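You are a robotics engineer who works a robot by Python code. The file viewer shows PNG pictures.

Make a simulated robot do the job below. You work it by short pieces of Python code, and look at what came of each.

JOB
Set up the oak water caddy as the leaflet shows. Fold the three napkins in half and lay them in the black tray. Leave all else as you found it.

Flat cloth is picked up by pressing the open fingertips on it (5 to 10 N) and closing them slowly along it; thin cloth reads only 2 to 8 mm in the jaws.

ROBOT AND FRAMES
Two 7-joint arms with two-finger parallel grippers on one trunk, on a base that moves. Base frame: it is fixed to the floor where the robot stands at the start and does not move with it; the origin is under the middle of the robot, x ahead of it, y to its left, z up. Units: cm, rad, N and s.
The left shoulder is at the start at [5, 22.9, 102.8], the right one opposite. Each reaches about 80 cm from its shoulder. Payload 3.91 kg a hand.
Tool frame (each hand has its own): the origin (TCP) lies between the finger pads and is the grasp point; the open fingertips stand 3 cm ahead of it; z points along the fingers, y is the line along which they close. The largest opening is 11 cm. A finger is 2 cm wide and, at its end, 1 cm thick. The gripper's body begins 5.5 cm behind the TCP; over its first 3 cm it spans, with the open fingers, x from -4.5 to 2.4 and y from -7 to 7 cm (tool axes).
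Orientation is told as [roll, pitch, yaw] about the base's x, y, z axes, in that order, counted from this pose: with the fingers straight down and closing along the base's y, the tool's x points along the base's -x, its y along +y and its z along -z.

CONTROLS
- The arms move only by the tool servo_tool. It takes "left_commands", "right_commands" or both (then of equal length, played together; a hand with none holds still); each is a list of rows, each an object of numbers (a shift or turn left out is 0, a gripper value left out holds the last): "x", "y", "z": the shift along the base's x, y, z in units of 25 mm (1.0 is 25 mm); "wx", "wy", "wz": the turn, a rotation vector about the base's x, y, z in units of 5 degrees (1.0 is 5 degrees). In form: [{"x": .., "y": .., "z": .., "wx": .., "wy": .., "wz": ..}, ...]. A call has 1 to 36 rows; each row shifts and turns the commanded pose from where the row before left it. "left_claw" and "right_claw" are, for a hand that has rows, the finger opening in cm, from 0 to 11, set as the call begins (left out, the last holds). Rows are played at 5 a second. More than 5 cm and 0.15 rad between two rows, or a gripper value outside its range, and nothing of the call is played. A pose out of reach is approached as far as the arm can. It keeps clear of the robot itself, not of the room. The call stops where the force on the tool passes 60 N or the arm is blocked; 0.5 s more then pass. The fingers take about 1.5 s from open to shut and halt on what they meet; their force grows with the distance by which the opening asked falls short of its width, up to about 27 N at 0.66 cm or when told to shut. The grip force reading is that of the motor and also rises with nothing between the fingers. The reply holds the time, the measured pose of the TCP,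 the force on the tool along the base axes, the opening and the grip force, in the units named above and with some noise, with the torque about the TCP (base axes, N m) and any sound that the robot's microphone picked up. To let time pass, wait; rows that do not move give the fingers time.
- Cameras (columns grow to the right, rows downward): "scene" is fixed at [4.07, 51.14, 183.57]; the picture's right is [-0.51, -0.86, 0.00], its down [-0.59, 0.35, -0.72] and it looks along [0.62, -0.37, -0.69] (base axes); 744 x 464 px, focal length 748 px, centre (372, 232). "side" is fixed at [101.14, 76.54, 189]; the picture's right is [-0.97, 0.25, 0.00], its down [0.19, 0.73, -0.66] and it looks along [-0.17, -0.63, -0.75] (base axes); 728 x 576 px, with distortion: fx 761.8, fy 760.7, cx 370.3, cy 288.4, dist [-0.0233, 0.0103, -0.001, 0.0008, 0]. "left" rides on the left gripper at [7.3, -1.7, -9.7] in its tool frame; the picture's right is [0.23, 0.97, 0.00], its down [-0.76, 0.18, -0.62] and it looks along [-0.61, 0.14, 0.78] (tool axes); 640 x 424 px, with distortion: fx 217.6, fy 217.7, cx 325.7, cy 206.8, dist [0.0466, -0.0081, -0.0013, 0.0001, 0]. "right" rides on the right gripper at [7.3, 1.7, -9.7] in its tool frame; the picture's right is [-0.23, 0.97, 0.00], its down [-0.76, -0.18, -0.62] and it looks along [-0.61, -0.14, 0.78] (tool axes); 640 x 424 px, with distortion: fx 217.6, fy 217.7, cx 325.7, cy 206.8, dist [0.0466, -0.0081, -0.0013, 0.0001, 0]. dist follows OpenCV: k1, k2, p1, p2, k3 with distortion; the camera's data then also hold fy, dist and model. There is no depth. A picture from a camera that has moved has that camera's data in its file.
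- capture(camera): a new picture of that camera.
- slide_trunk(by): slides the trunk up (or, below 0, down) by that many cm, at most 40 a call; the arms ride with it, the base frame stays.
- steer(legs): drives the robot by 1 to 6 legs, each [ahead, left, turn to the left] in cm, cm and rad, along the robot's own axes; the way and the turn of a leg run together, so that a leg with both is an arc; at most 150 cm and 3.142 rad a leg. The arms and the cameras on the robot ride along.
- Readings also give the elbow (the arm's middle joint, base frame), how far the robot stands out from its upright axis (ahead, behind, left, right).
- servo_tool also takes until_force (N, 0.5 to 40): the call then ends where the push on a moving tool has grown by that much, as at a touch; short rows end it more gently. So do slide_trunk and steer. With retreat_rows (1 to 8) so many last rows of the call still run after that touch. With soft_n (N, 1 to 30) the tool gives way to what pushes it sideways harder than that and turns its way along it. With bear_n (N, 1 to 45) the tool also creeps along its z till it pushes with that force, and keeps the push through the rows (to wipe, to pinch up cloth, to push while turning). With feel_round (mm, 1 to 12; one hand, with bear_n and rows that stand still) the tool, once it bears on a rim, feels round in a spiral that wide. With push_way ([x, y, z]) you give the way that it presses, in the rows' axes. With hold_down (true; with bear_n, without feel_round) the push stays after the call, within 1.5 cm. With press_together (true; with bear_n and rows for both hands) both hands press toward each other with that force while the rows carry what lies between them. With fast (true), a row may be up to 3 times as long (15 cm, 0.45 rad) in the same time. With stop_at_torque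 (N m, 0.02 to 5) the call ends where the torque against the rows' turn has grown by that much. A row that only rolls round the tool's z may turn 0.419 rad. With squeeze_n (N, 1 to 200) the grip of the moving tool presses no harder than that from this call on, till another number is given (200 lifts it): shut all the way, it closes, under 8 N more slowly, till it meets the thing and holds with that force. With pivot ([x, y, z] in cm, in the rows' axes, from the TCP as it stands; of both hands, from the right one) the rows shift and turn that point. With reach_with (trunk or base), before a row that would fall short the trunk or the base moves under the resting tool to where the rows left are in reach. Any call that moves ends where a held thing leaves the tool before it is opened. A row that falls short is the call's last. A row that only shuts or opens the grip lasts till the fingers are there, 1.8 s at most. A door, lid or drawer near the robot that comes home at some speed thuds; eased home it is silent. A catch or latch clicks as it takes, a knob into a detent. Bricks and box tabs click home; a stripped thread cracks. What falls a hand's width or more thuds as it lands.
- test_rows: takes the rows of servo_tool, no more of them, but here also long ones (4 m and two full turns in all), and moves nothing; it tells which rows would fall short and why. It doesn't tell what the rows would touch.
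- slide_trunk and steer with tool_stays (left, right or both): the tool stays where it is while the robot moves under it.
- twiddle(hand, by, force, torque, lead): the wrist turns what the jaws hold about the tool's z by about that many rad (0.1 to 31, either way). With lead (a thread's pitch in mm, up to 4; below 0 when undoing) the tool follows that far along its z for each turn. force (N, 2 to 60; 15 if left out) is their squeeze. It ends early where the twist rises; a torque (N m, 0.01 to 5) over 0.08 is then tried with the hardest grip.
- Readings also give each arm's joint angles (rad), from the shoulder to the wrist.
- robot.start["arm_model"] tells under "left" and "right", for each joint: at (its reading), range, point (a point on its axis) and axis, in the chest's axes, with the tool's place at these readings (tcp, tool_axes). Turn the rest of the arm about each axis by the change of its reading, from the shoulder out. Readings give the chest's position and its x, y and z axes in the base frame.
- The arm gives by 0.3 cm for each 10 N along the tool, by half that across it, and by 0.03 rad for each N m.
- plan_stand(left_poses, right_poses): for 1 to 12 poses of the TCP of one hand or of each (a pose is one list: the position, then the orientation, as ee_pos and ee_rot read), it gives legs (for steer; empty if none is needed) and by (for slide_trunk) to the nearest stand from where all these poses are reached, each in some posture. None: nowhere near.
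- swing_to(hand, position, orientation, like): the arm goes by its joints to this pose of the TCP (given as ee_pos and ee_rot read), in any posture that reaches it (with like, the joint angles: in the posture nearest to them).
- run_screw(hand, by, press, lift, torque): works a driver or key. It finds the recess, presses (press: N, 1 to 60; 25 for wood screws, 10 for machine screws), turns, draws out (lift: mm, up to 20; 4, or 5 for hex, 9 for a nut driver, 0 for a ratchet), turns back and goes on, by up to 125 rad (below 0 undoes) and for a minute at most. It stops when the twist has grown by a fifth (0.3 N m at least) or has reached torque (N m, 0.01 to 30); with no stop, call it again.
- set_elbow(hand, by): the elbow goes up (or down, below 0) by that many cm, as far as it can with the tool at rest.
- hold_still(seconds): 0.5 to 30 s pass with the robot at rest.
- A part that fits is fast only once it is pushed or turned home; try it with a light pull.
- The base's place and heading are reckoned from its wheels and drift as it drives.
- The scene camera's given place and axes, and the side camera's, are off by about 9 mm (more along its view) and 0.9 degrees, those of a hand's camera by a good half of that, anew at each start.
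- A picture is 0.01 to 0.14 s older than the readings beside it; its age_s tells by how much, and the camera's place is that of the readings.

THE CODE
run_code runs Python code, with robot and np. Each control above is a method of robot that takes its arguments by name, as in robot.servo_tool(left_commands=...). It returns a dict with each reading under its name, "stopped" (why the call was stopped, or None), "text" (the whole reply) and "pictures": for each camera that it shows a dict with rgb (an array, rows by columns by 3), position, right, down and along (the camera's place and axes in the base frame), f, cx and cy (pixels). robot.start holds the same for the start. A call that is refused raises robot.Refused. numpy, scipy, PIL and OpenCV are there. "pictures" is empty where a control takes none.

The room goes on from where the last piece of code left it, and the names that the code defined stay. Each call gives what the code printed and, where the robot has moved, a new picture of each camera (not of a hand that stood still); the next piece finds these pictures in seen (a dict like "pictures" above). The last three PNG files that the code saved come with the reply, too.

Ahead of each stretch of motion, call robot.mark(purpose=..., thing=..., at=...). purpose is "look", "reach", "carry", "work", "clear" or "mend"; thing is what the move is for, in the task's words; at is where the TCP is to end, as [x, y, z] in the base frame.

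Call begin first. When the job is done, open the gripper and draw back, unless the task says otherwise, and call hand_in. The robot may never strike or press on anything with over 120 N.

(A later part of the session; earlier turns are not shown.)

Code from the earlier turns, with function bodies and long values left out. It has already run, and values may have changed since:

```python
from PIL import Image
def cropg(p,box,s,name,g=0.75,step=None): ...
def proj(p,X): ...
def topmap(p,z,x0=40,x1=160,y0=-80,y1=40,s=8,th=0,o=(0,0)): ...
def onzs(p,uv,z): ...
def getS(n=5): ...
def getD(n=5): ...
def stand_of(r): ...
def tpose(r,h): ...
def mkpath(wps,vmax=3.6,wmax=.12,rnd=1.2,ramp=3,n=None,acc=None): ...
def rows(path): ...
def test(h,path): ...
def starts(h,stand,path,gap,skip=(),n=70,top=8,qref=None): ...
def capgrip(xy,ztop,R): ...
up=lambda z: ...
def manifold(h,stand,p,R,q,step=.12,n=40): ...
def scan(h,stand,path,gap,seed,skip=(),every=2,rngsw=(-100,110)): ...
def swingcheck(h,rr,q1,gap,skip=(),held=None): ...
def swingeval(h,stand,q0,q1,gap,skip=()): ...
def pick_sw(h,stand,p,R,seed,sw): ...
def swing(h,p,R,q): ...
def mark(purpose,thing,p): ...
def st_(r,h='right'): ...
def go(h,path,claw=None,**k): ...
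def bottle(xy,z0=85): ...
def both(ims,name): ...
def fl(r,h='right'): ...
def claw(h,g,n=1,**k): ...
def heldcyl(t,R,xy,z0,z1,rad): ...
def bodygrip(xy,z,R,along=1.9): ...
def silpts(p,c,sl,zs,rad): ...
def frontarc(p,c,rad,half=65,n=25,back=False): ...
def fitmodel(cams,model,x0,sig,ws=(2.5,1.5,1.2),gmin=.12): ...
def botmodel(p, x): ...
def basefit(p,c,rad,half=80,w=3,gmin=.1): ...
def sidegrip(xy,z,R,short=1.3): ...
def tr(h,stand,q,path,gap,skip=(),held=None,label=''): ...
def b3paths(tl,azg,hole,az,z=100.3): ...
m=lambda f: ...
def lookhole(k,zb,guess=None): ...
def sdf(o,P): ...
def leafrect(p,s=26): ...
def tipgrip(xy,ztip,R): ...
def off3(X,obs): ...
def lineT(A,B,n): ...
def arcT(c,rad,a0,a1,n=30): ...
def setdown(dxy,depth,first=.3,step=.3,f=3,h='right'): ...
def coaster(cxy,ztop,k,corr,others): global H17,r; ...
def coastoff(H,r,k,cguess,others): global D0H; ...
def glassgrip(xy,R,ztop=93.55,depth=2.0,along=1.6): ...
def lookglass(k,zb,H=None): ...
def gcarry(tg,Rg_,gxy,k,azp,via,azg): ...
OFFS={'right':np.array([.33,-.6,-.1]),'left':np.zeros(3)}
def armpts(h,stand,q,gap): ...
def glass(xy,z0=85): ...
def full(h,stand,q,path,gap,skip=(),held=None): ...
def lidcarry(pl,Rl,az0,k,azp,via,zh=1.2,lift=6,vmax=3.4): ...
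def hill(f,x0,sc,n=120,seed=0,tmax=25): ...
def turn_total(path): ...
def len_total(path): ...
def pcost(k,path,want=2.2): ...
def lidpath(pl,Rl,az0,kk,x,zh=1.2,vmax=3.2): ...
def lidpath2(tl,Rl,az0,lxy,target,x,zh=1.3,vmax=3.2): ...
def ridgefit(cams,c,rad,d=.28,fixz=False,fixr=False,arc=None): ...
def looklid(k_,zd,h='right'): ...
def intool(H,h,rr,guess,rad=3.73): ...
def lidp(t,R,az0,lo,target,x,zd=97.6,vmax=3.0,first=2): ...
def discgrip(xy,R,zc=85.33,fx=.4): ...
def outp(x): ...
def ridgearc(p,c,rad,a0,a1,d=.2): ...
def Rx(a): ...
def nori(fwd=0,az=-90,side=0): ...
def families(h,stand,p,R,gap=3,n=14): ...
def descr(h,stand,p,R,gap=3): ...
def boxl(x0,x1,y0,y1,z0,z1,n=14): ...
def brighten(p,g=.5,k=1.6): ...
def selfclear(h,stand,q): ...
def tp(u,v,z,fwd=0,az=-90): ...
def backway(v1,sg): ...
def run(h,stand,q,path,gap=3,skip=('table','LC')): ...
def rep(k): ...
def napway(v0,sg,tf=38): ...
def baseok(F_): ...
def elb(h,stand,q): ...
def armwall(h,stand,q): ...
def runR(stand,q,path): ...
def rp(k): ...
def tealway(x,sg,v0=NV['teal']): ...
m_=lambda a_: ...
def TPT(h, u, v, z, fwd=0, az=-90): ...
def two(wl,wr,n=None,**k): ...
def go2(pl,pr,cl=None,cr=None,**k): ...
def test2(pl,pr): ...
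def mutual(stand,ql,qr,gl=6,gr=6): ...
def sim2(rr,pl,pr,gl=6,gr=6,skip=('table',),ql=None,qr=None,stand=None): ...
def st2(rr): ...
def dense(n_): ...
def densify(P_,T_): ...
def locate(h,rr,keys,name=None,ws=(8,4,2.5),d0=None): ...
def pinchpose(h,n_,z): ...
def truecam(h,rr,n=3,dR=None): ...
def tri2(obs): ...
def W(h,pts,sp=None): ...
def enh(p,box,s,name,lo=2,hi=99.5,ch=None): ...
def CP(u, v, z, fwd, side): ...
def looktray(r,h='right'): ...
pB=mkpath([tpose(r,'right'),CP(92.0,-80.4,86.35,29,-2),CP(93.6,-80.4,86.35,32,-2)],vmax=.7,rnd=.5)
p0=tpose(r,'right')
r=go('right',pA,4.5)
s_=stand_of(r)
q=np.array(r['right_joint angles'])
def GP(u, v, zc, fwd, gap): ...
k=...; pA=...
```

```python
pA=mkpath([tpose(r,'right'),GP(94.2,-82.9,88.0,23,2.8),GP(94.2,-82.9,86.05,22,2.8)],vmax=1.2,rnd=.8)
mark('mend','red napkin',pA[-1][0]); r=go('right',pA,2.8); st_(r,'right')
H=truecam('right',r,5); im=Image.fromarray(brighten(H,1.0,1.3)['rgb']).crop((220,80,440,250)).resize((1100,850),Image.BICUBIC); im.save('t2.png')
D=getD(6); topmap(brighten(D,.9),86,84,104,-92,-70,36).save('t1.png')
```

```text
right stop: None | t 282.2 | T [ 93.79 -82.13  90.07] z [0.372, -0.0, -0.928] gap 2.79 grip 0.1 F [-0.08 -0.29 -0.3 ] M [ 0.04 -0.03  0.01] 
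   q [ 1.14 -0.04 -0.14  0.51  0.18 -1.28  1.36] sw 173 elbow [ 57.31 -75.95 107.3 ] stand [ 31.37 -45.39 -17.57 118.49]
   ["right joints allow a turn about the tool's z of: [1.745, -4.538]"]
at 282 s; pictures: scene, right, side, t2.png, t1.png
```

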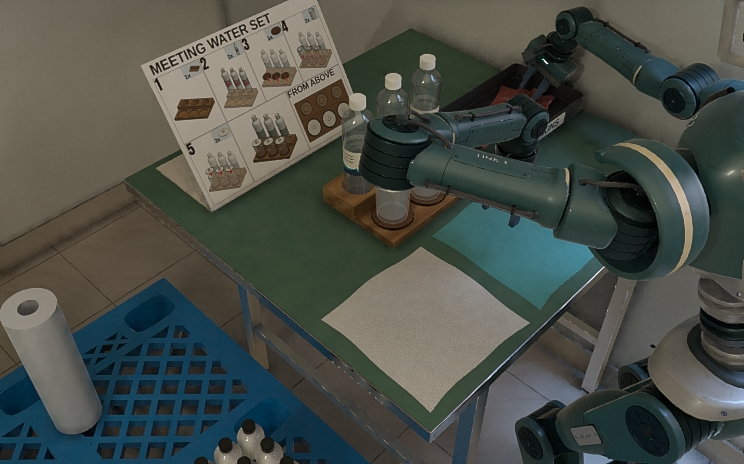

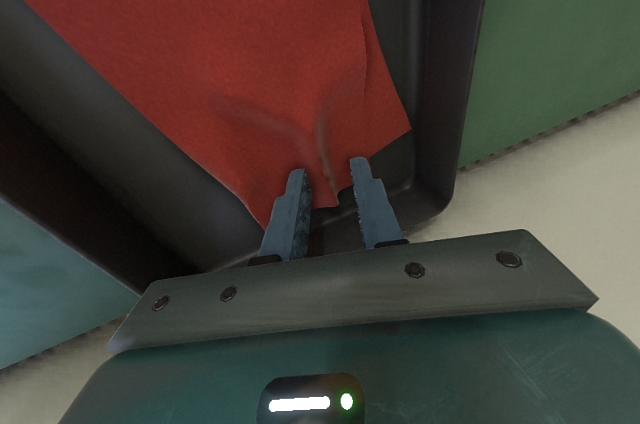

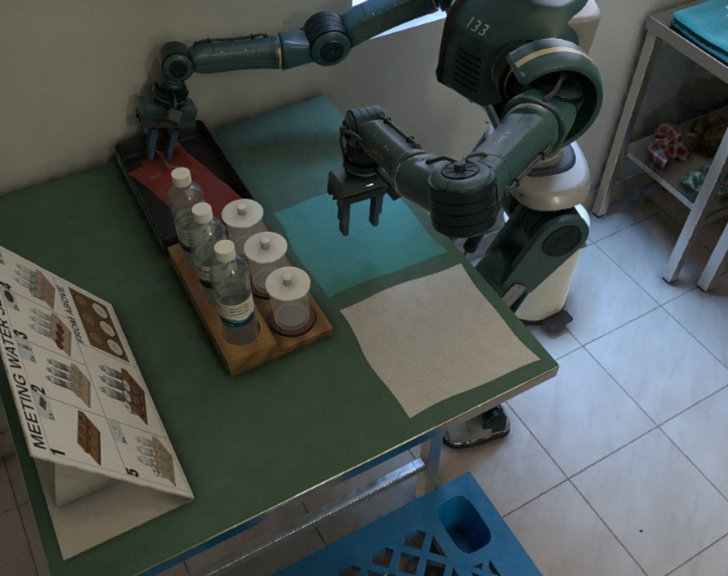

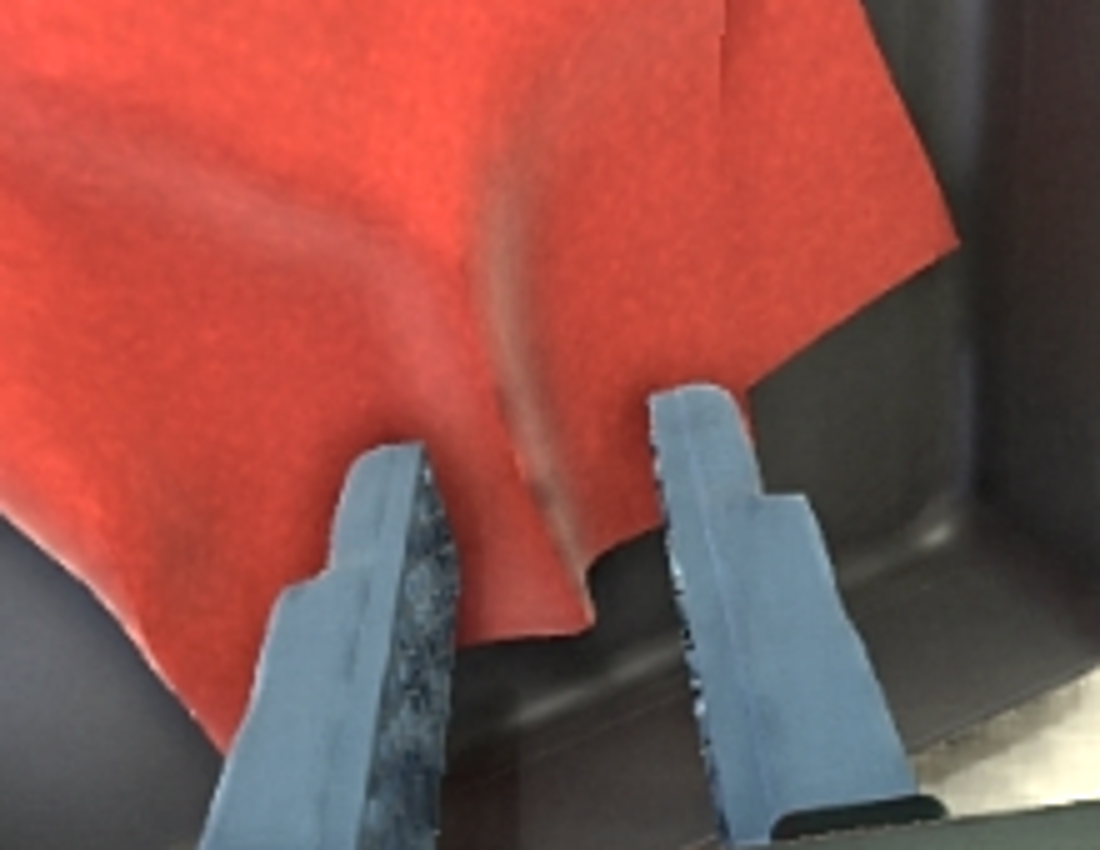

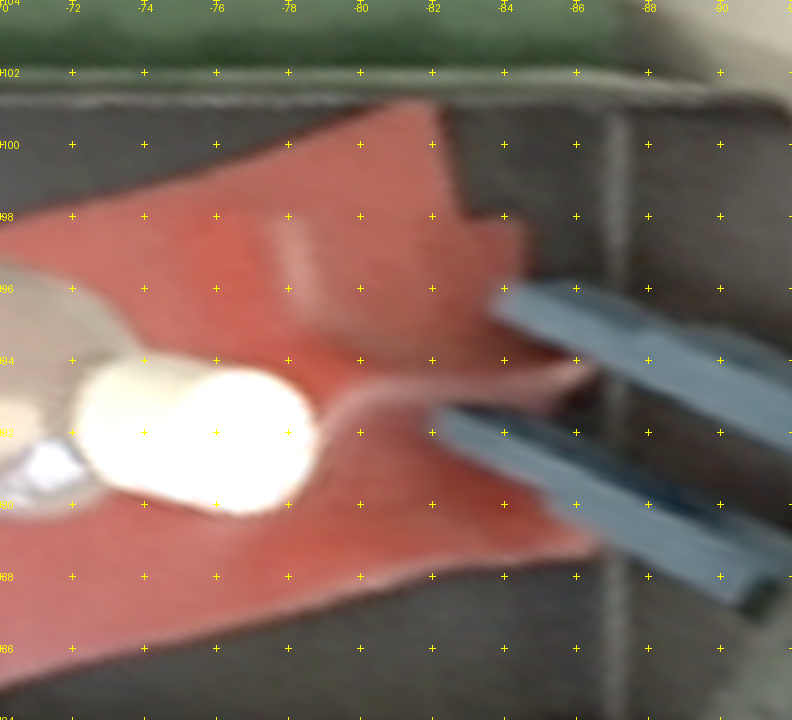

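```python
mark('mend','red napkin',tpose(r,'right')[0]-[0,0,.65])
r=robot.servo_tool(right_commands=[{'z':-.22/2.5},{'z':-.18/2.5},{'z':-.14/2.5},{'z':-.1/2.5},{},{}],right_claw=0,squeeze_n=12); st_(r,'right')
def zoomH(r,h='right',box=(220,60,440,250)):
    H=truecam(h,r,5); im=Image.fromarray(brighten(H,1.0,1.3)['rgb']).crop(box); im=im.resize((im.width*5,im.height*5),Image.BICUBIC); im.save('t2.png'); return H
H=zoomH(r); D=getD(6); topmap(brighten(D,.9),86,84,104,-92,-70,36).save('t1.png')
```

```text
right stop: None | t 283.9 | T [ 93.88 -82.15  89.63] z [0.373, 0.002, -0.928] gap 0.17 grip 26.9 F [-0.03 -0.1   3.4 ] M [ 0.02 -0.15  0.  ] 
   q [ 1.15 -0.04 -0.13  0.48  0.19 -1.25  1.36] sw 173 elbow [ 57.42 -75.89 107.6 ] stand [ 31.35 -45.36 -17.57 118.5 ]
   ['left_mean force: [0.12, 0.09, 0.78]', 'right_mean force: [-0.25, -0.06, 2.48]', "right joints allow a turn about the tool's z of: [1.745, -4.538]"]
at 284 s; pictures: scene, right, side, t2.png, t1.png
```

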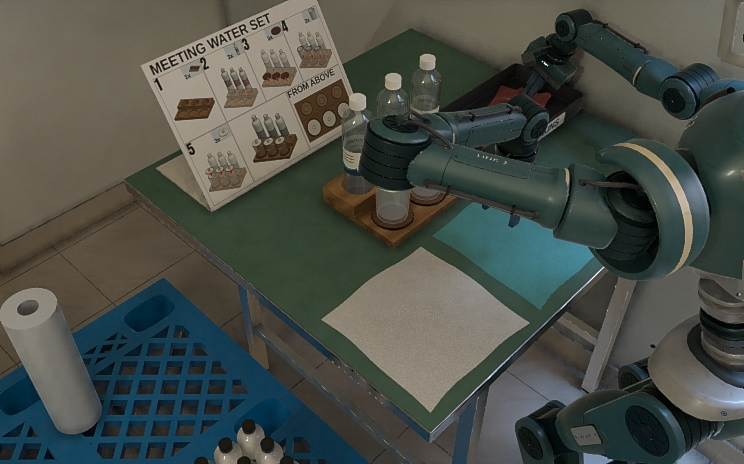

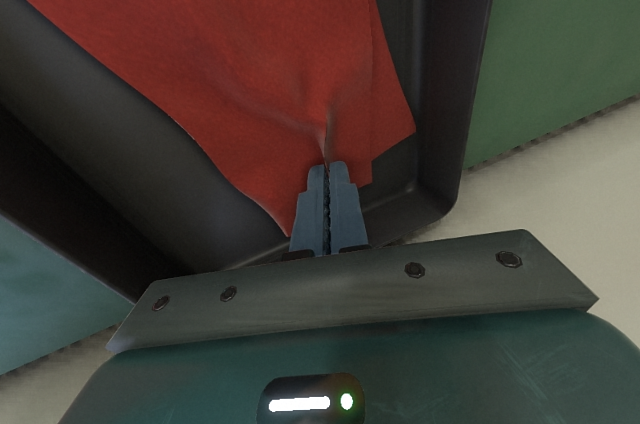

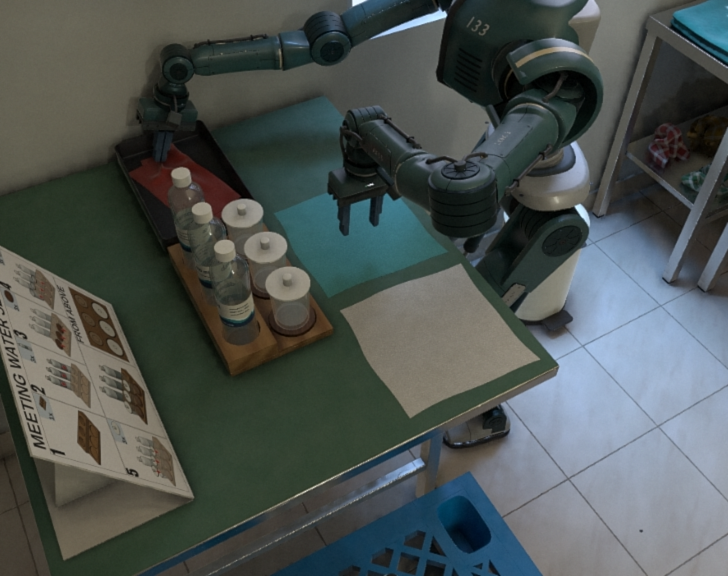

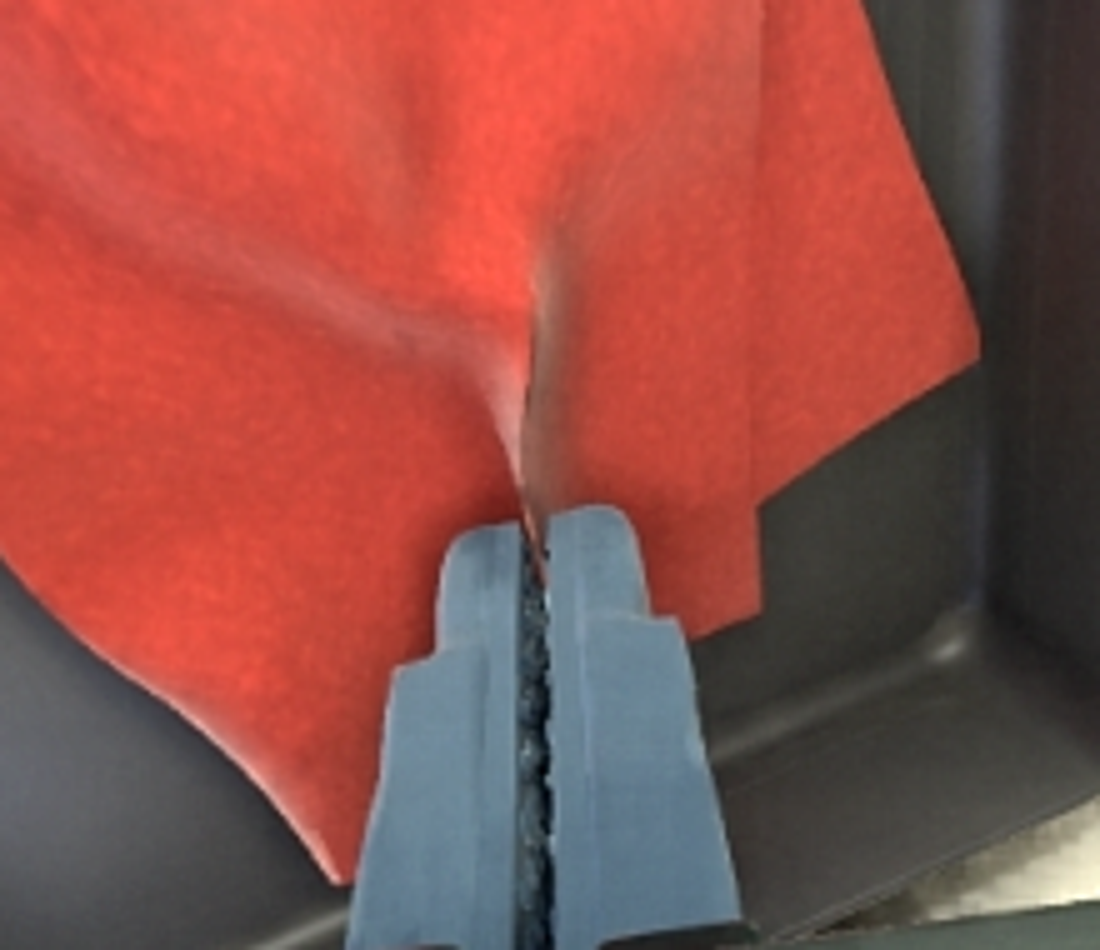

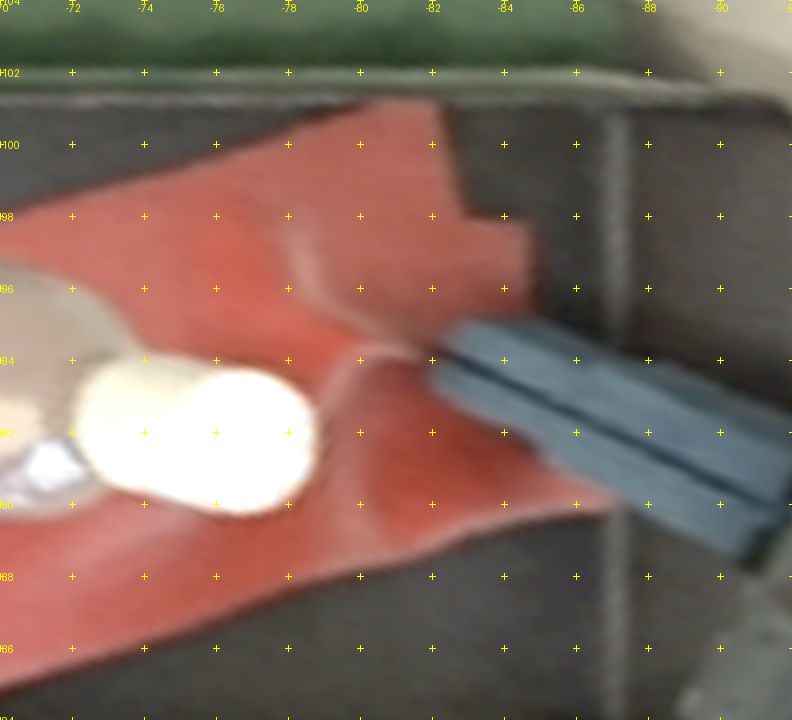

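```python
s_=stand_of(r); q=np.array(r['right_joint angles'])
pA=mkpath([tpose(r,'right'),TPT('right',94.4,-82.7,88.4,25),TPT('right',95.0,-82.4,90.4,30)],vmax=1.0,rnd=.8)
k=run('right',s_,q,pA,0,('table',)); print(len(pA)-1,rep(k),k['Q'][-1])
mark('mend','red napkin',pA[-1][0]); r=go('right',pA); st_(r,'right')
D,S,H=looktray(r)
```

```text
7 mg 0.36 sp 0.08 cl (2.2, 'wall', 'wrist', 0) self 5.2 wall 2.2 tab 12.6 sw [173, 174, 174] [ 1.02 -0.03 -0.13  0.81  0.19 -1.32  1.38]
right stop: None | t 285.6 | T [ 94.13 -81.6   93.2 ] z [0.497, -0.002, -0.868] gap 0.2 grip 10.9 F [-0.19  0.05 -0.4 ] M [-0.   -0.04 -0.01] 
   q [ 1.02 -0.03 -0.13  0.81  0.19 -1.32  1.38] sw 174 elbow [ 55.7  -75.76 103.9 ] stand [ 31.39 -45.38 -17.57 118.49]
   ["right joints allow a turn about the tool's z of: [1.92, -4.712]"]
at 286 s; pictures: scene, right, side, t1.png, t2.png
```

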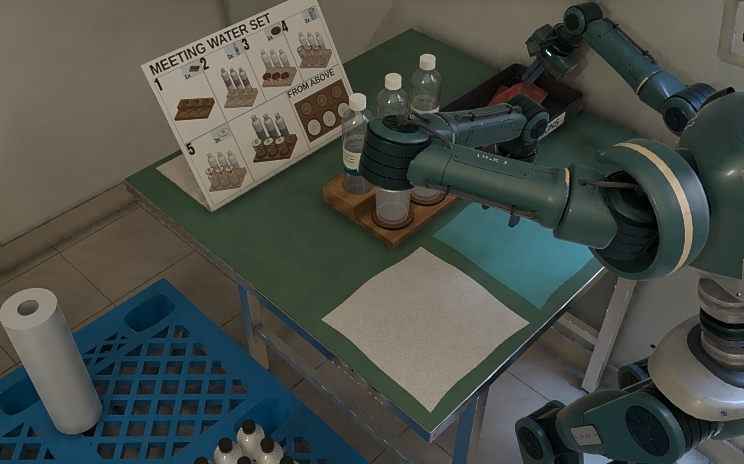

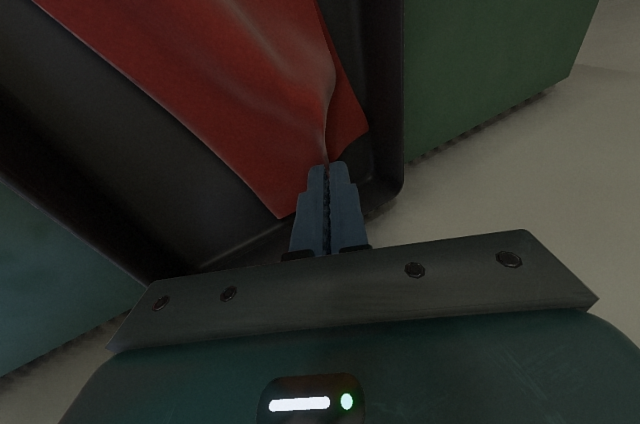

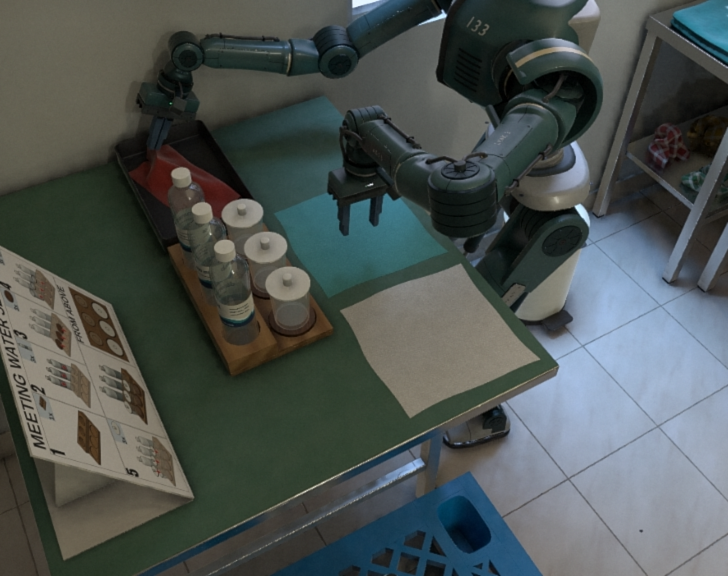

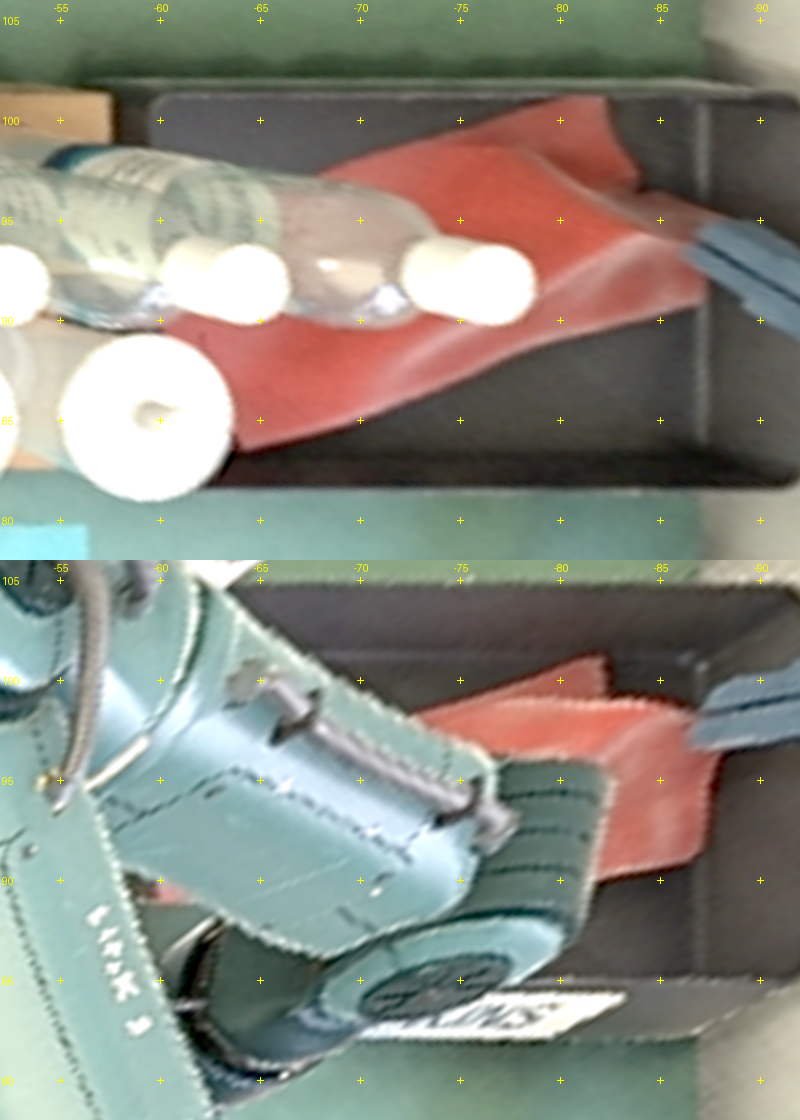

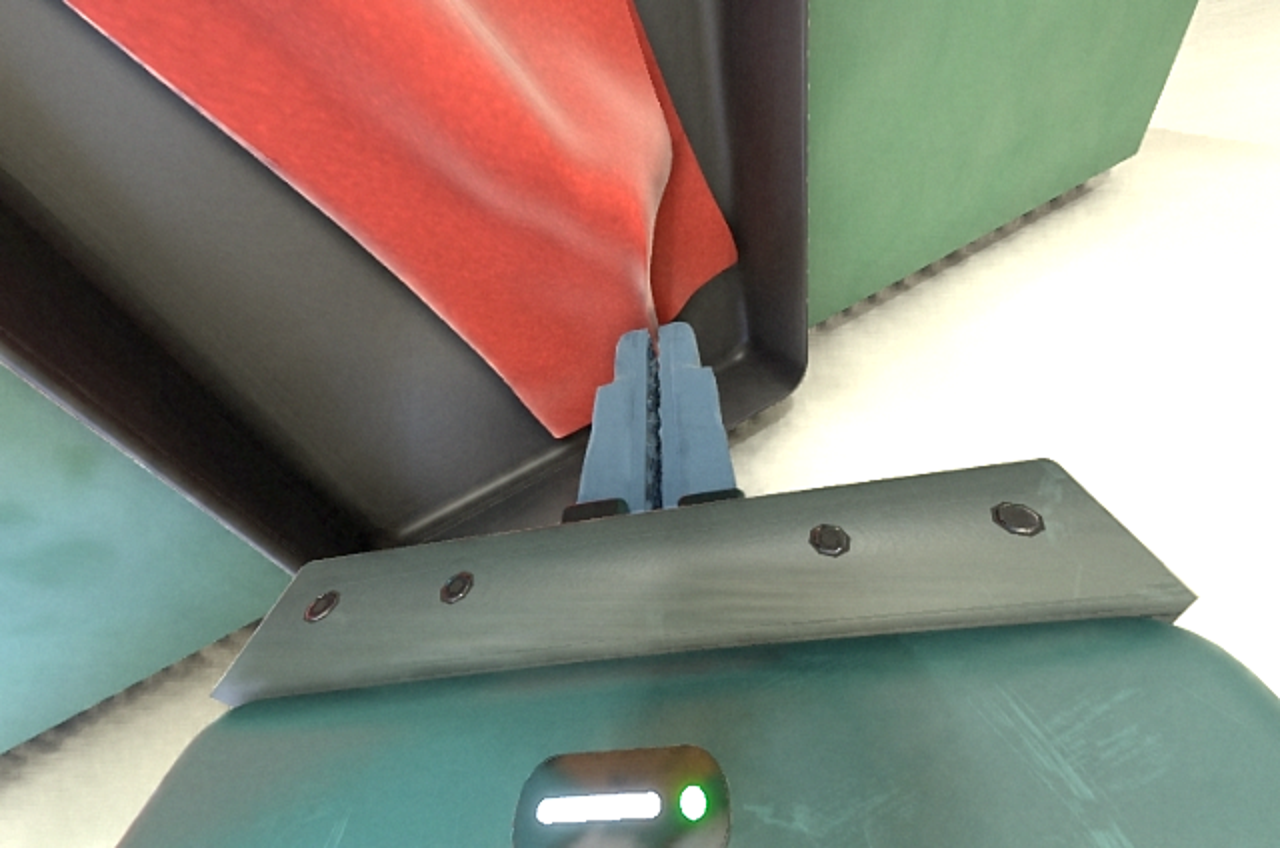

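```python
D=getD(10); S=getS(10)
c=np.array([[96,-83,88.]]); ud=proj(D,c)[0]; us=proj(S,c)[0]; print(ud,us)
bd=(int(ud[0])-35,int(ud[1])-30,int(ud[0])+35,int(ud[1])+35); bs=(int(us[0])-35,int(us[1])-30,int(us[0])+35,int(us[1])+35)
a=cropg(brighten(D,.9),bd,11,'a.png',1.0,10); b=cropg(brighten(S,.9),bs,11,'b.png',1.0,10); both([a,b],'t1.png')
H=zoomH(r,box=(250,20,420,230))
t,R=tpose(r,'right'); tip=t+3*R[:,2]+OFFS['right']; print(tip,proj(D,tip[None]),proj(S,tip[None]))
for P in([96.5,-84.3,87],[95,-84.3,86.6],[97.5,-84.3,87.5],[101.1,-82.6,85.6]): print(P,proj(D,np.array([P])),proj(S,np.array([P])),proj(H,np.array([P])))
```

```text
[148.61 154.5 ] [522.66  84.05]
[ 94.93 -82.4   90.22] [[152.25 146.05]] [[526.32  78.59]]
[96.5, -84.3, 87] [[145.38 155.53]] [[523.61  84.7 ]] [[330.23 173.9 ]]
[95, -84.3, 86.6] [[152.65 154.83]] [[528.6   88.65]] [[312.98 179.64]]
[97.5, -84.3, 87.5] [[140.24 155.12]] [[520.43  81.22]] [[343.11 171.01]]
[101.1, -82.6, 85.6] [[128.05 172.16]] [[502.7   85.06]] [[361.43 131.12]]
at 286 s; pictures: b.png, t1.png, t2.png
```

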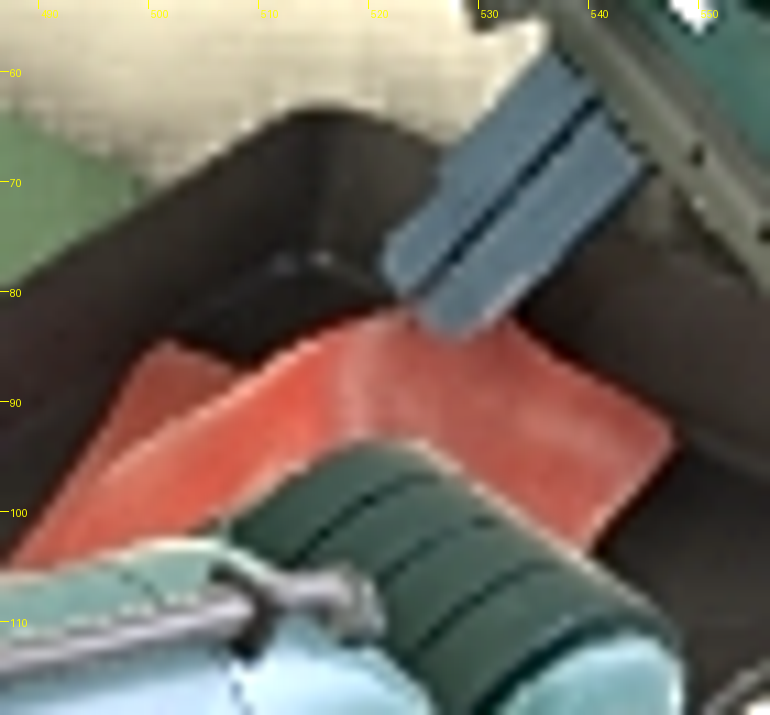

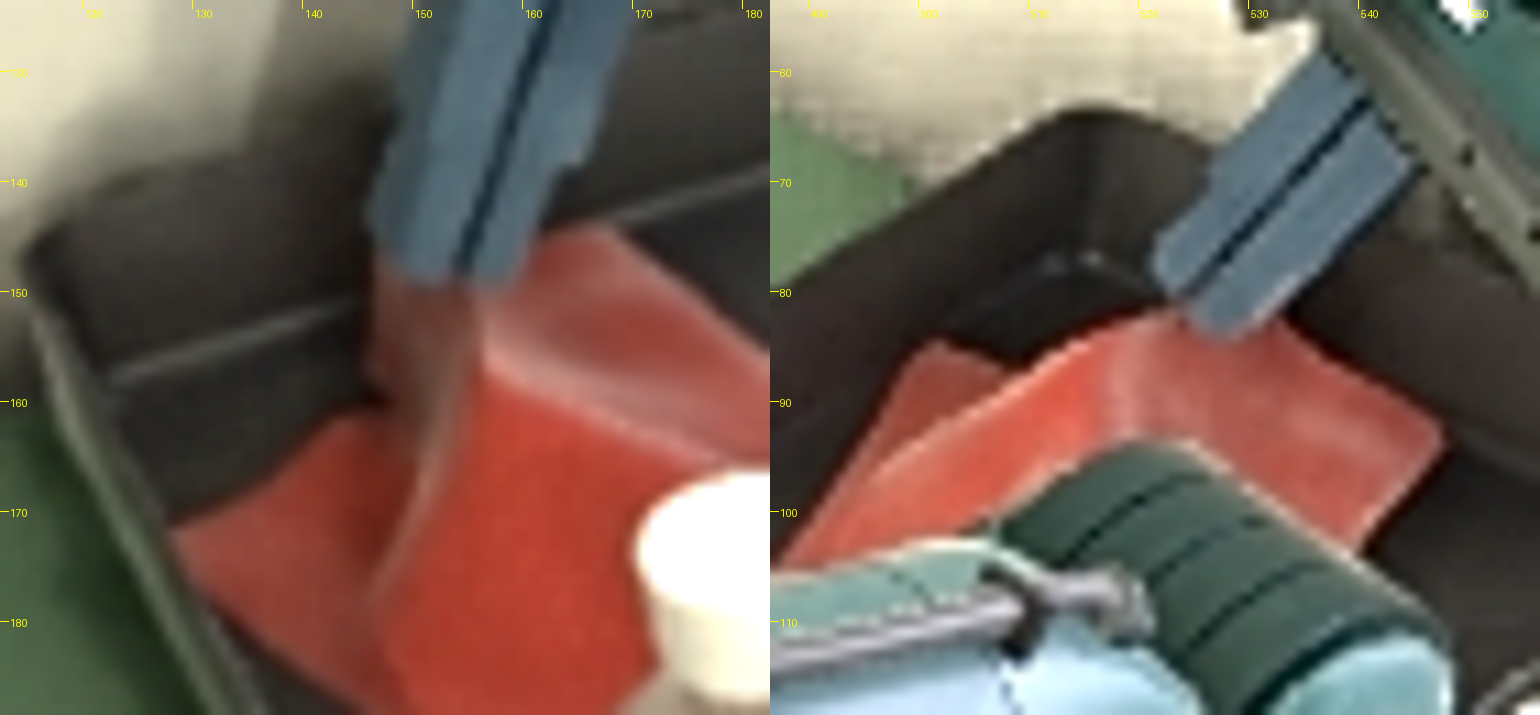

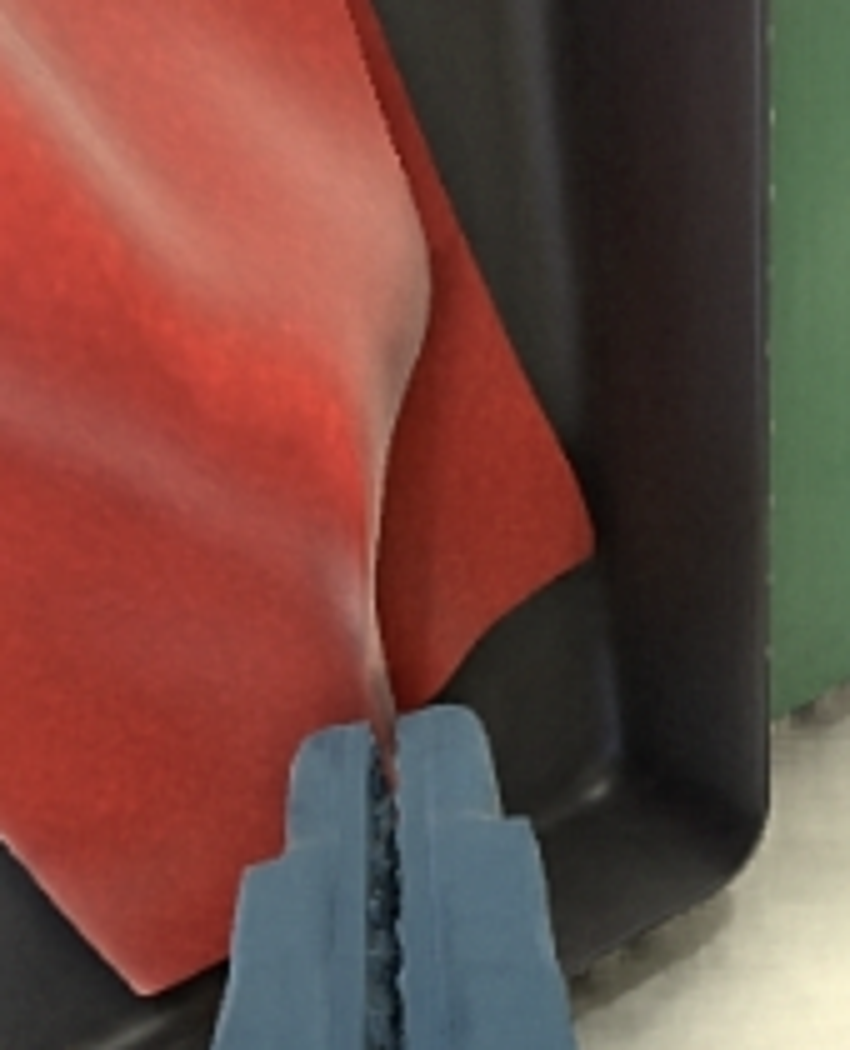

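```python
s_=stand_of(r); q=np.array(r['right_joint angles'])
pA=mkpath([tpose(r,'right'),TPT('right',97.6,-81.7,90.1,44),TPT('right',97.9,-81.6,88.9,45)],vmax=1.0,wmax=.06,rnd=.8)
k=run('right',s_,q,pA,0,('table',)); print(len(pA)-1,rep(k),k['Q'][-1])
if k['cl'][0]>.8:
    mark('mend','red napkin',pA[-1][0]); r=go('right',pA); st_(r,'right')
    def look2(r,c=(96,-83,88.)):
        D=getD(8); S=getS(8); c=np.array([c]); ud=proj(D,c)[0]; us=proj(S,c)[0]
        bd=(int(ud[0])-35,int(ud[1])-30,int(ud[0])+35,int(ud[1])+35); bs=(int(us[0])-35,int(us[1])-30,int(us[0])+35,int(us[1])+35)
        a=cropg(brighten(D,.9),bd,10,'t1.png',1.0,10); b=cropg(brighten(S,.9),bs,10,'t1.png',1.0,10); both([a,b],'t1.png')
        return D,S,zoomH(r,box=(200,10,420,230))
    D,S,H=look2(r)
```

```text
9 mg 0.36 sp 0.06 cl (2.8, 'wall', 'wrist', 0) self 4.9 wall 2.8 tab 9.2 sw [174, 175, 176, 176] [ 0.89 -0.04 -0.1   0.89  0.22 -1.01  1.34]
right stop: None | t 287.9 | T [ 96.47 -80.78  91.36] z [0.707, -0.0, -0.707] gap 0.2 grip 10.9 F [-0.75 -0.12 -0.1 ] M [ 0.01 -0.07  0.01] 
   q [ 0.89 -0.04 -0.1   0.89  0.21 -1.01  1.34] sw 177 elbow [ 53.88 -74.86 100.59] stand [ 31.39 -45.38 -17.57 118.49]
   ["right joints allow a turn about the tool's z of: [1.92, -4.887]"]
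at 288 s; pictures: scene, right, side, t1.png, t2.png
```

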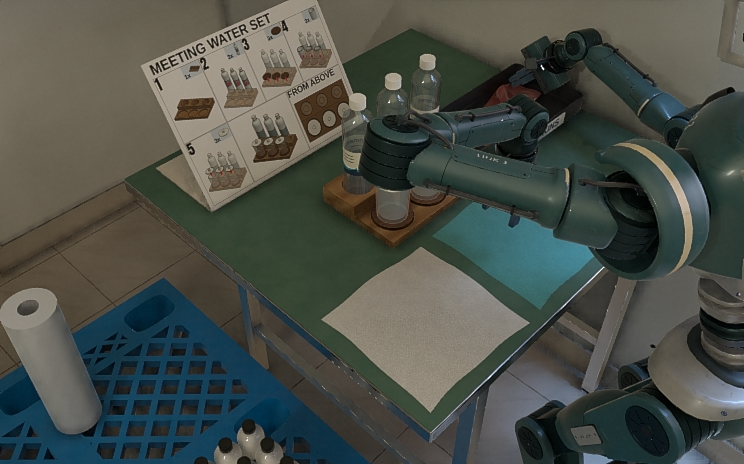

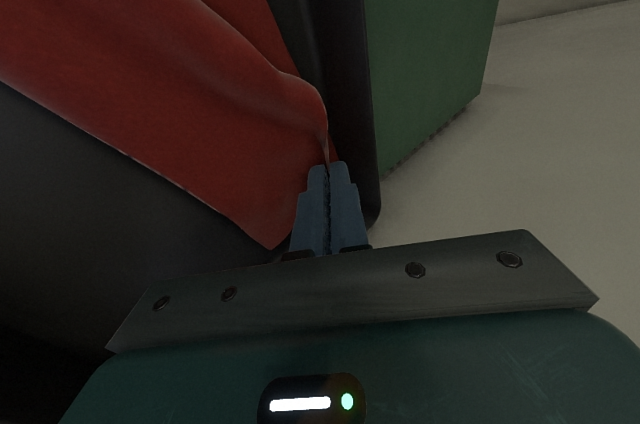

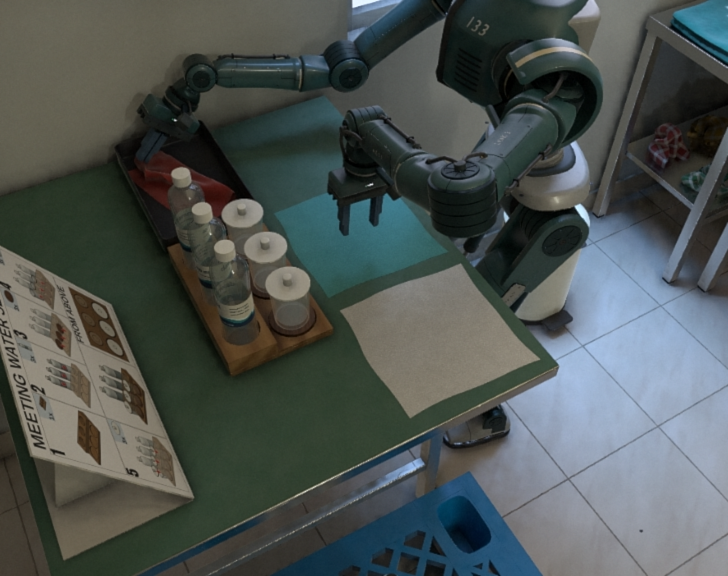

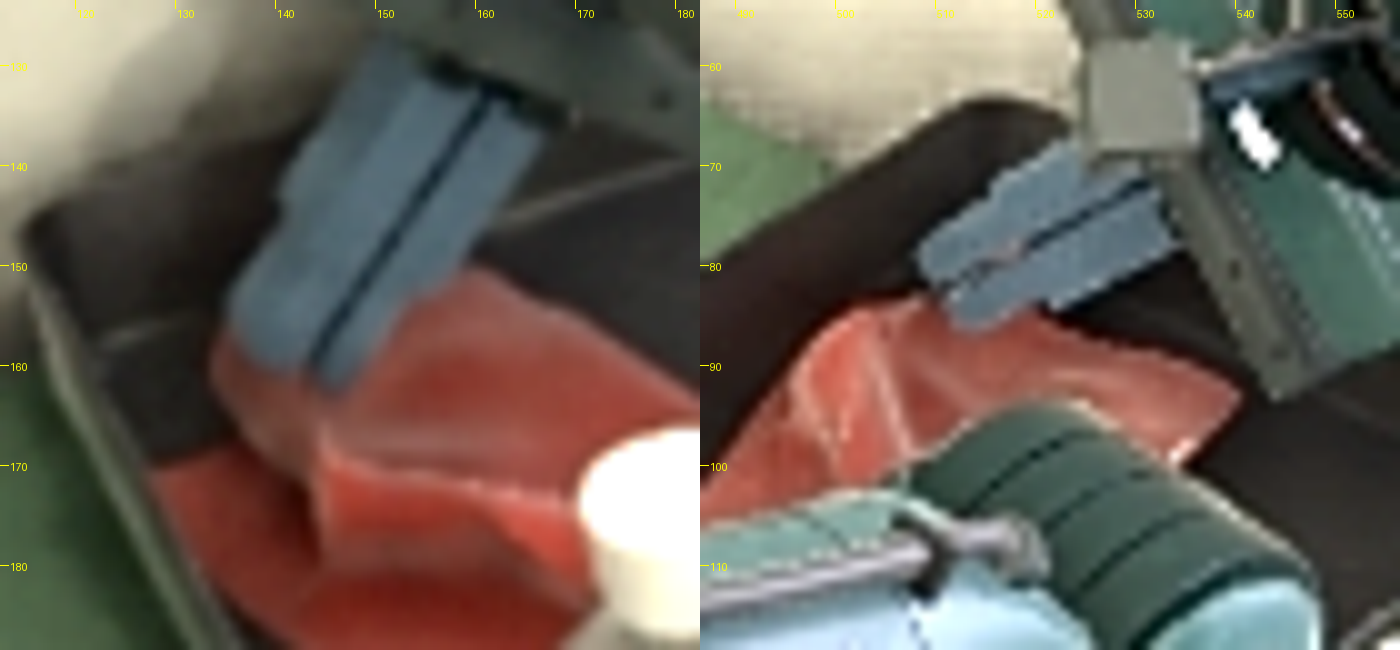

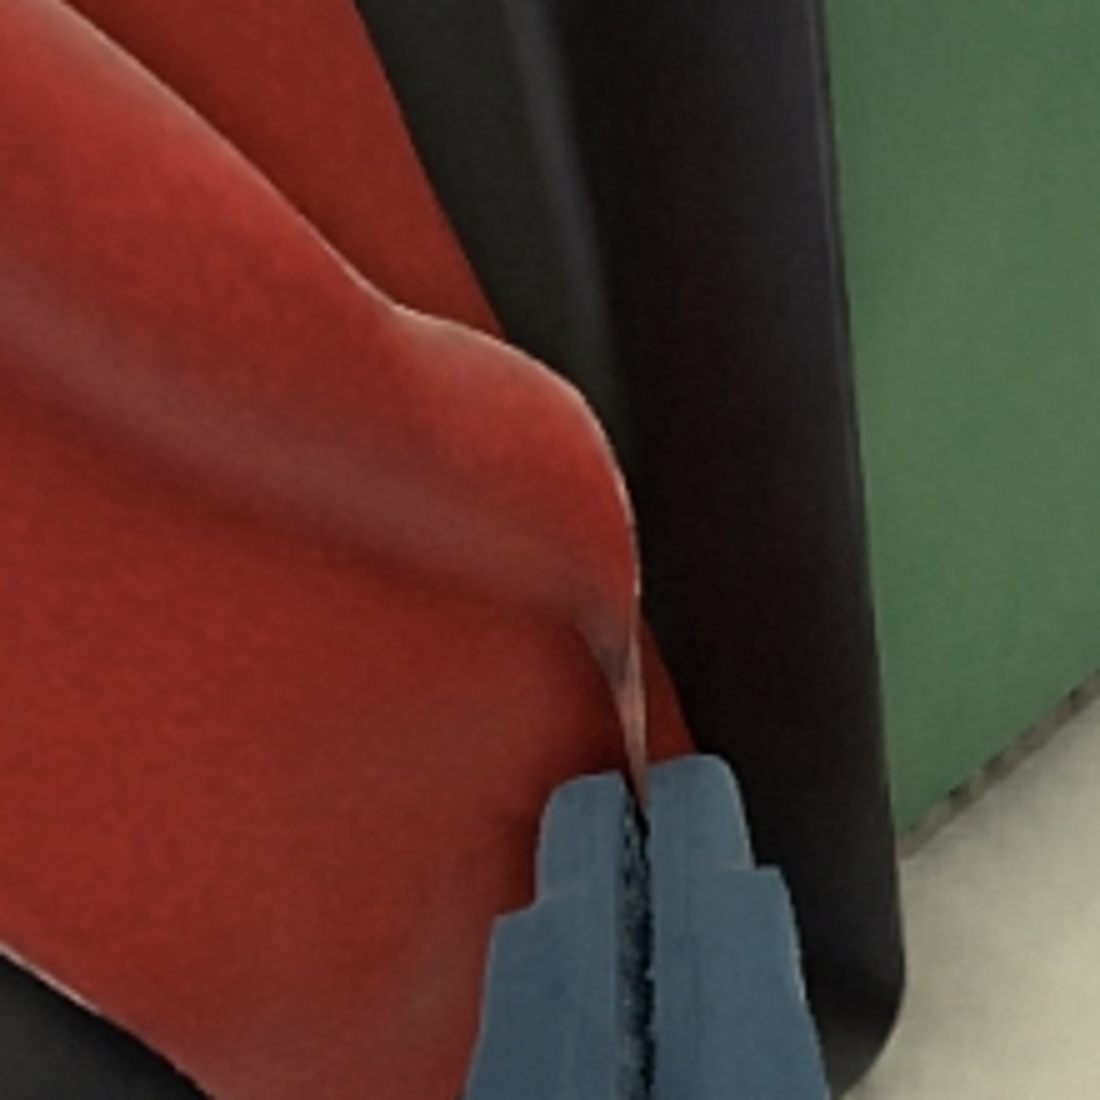

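```python
D,S,H=looktray(r)
for z in(86,86.5,87,87.5): print(z,onzs(D,np.array([[133.5,161.],[127.5,170.5],[145,169],[144.5,180],[159.5,150]]),z).round(1).tolist())
print(onzs(S,np.array([[540.5,93.]]),86),tri2([(D,(159.5,150)),(S,(540.5,93))]))
```

```text
86 [[99.1, -85.1, 86.0], [101.1, -82.7, 86.0], [97.7, -81.4, 86.0], [98.9, -78.1, 86.0], [93.1, -85.9, 86.0]]
86.5 [[99.1, -84.4, 86.5], [101.2, -82.0, 86.5], [97.8, -80.7, 86.5], [99.0, -77.4, 86.5], [93.2, -85.3, 86.5]]
87 [[99.2, -83.8, 87.0], [101.2, -81.4, 87.0], [97.9, -80.1, 87.0], [99.1, -76.8, 87.0], [93.3, -84.6, 87.0]]
87.5 [[99.3, -83.1, 87.5], [101.3, -80.8, 87.5], [98.0, -79.5, 87.5], [99.2, -76.2, 87.5], [93.4, -84.0, 87.5]]
[[ 92.42 -85.57  86.  ]] (array([ 92.94, -86.57,  85.39]), [0.1, 0.1])
at 288 s; pictures: t1.png, t2.png
```

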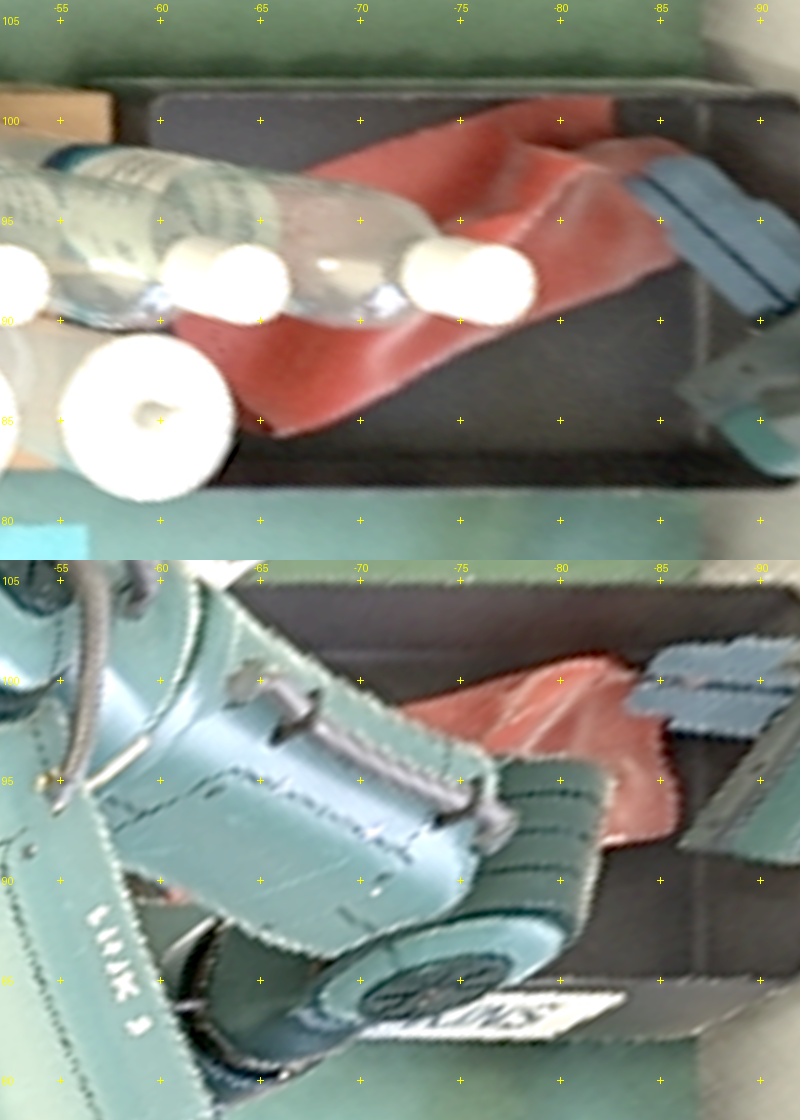

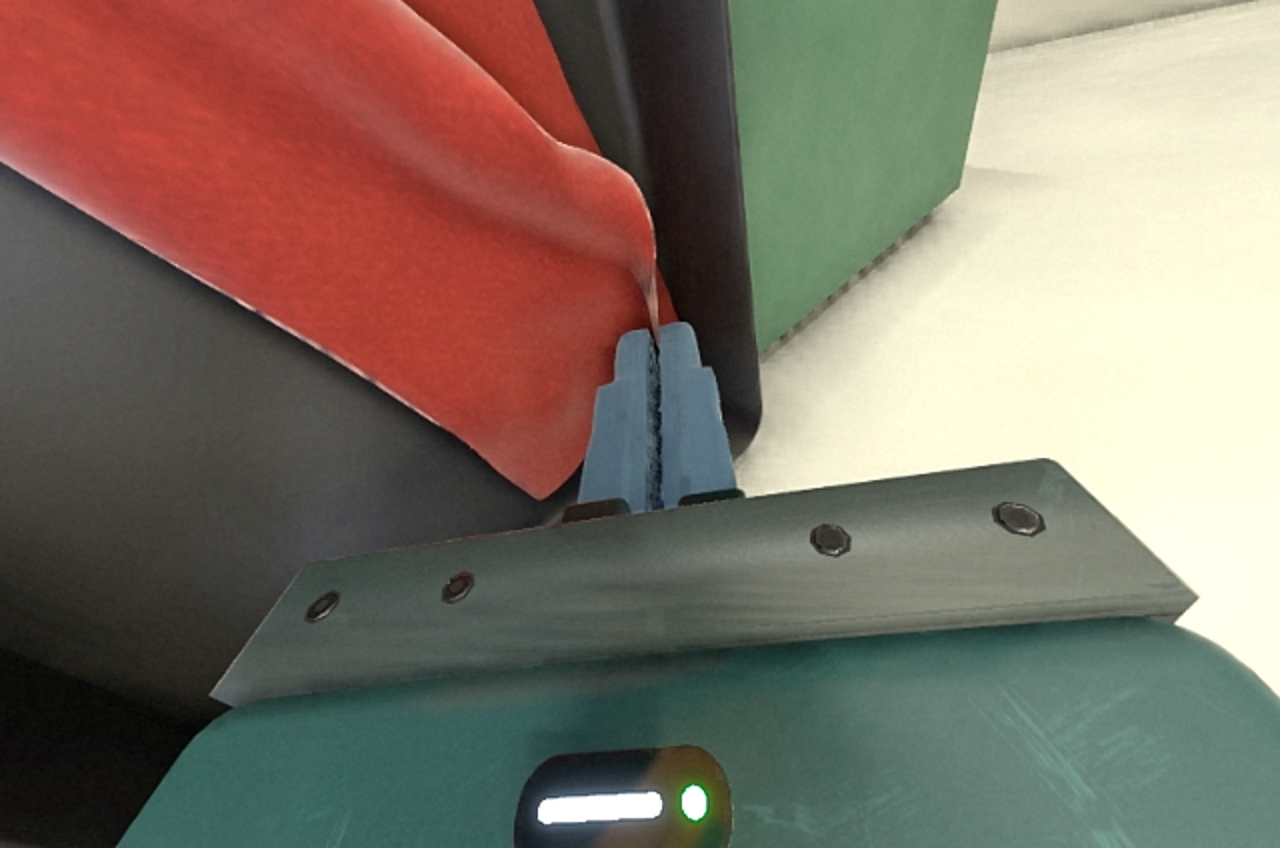

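```python
s_=stand_of(r); q=np.array(r['right_joint angles'])
pA=mkpath([tpose(r,'right'),TPT('right',98.7,-82.3,88.4,46),TPT('right',98.3,-82.5,87.6,44),TPT('right',96.6,-82.9,87.0,38)],vmax=.7,wmax=.05,rnd=.8)
k=run('right',s_,q,pA,0,('table',)); print(len(pA)-1,rep(k),k['Q'][-1])
if k['cl'][0]>.8:
    mark('mend','red napkin',pA[-1][0]); r=go('right',pA); st_(r,'right')
    D,S,H=looktray(r)
```

```text
9 mg 0.36 sp 0.04 cl (2.3, 'wall', 'wrist', 8) self 4.8 wall 2.3 tab 9.2 sw [177, 177, 176, 176] [ 0.94 -0.03 -0.1   0.8   0.21 -1.09  1.33]
right stop: None | t 290.0 | T [ 95.4  -82.11  89.78] z [0.617, 0.001, -0.787] gap 0.2 grip 10.9 F [-0.03 -0.1  -0.3 ] M [ 0.01 -0.04  0.  ] 
   q [ 0.94 -0.03 -0.1   0.8   0.21 -1.09  1.33] sw 176 elbow [ 54.53 -75.55 101.7 ] stand [ 31.37 -45.39 -17.57 118.49]
   ["right joints allow a turn about the tool's z of: [1.92, -4.712]"]
at 290 s; pictures: scene, right, side, t1.png, t2.png
```

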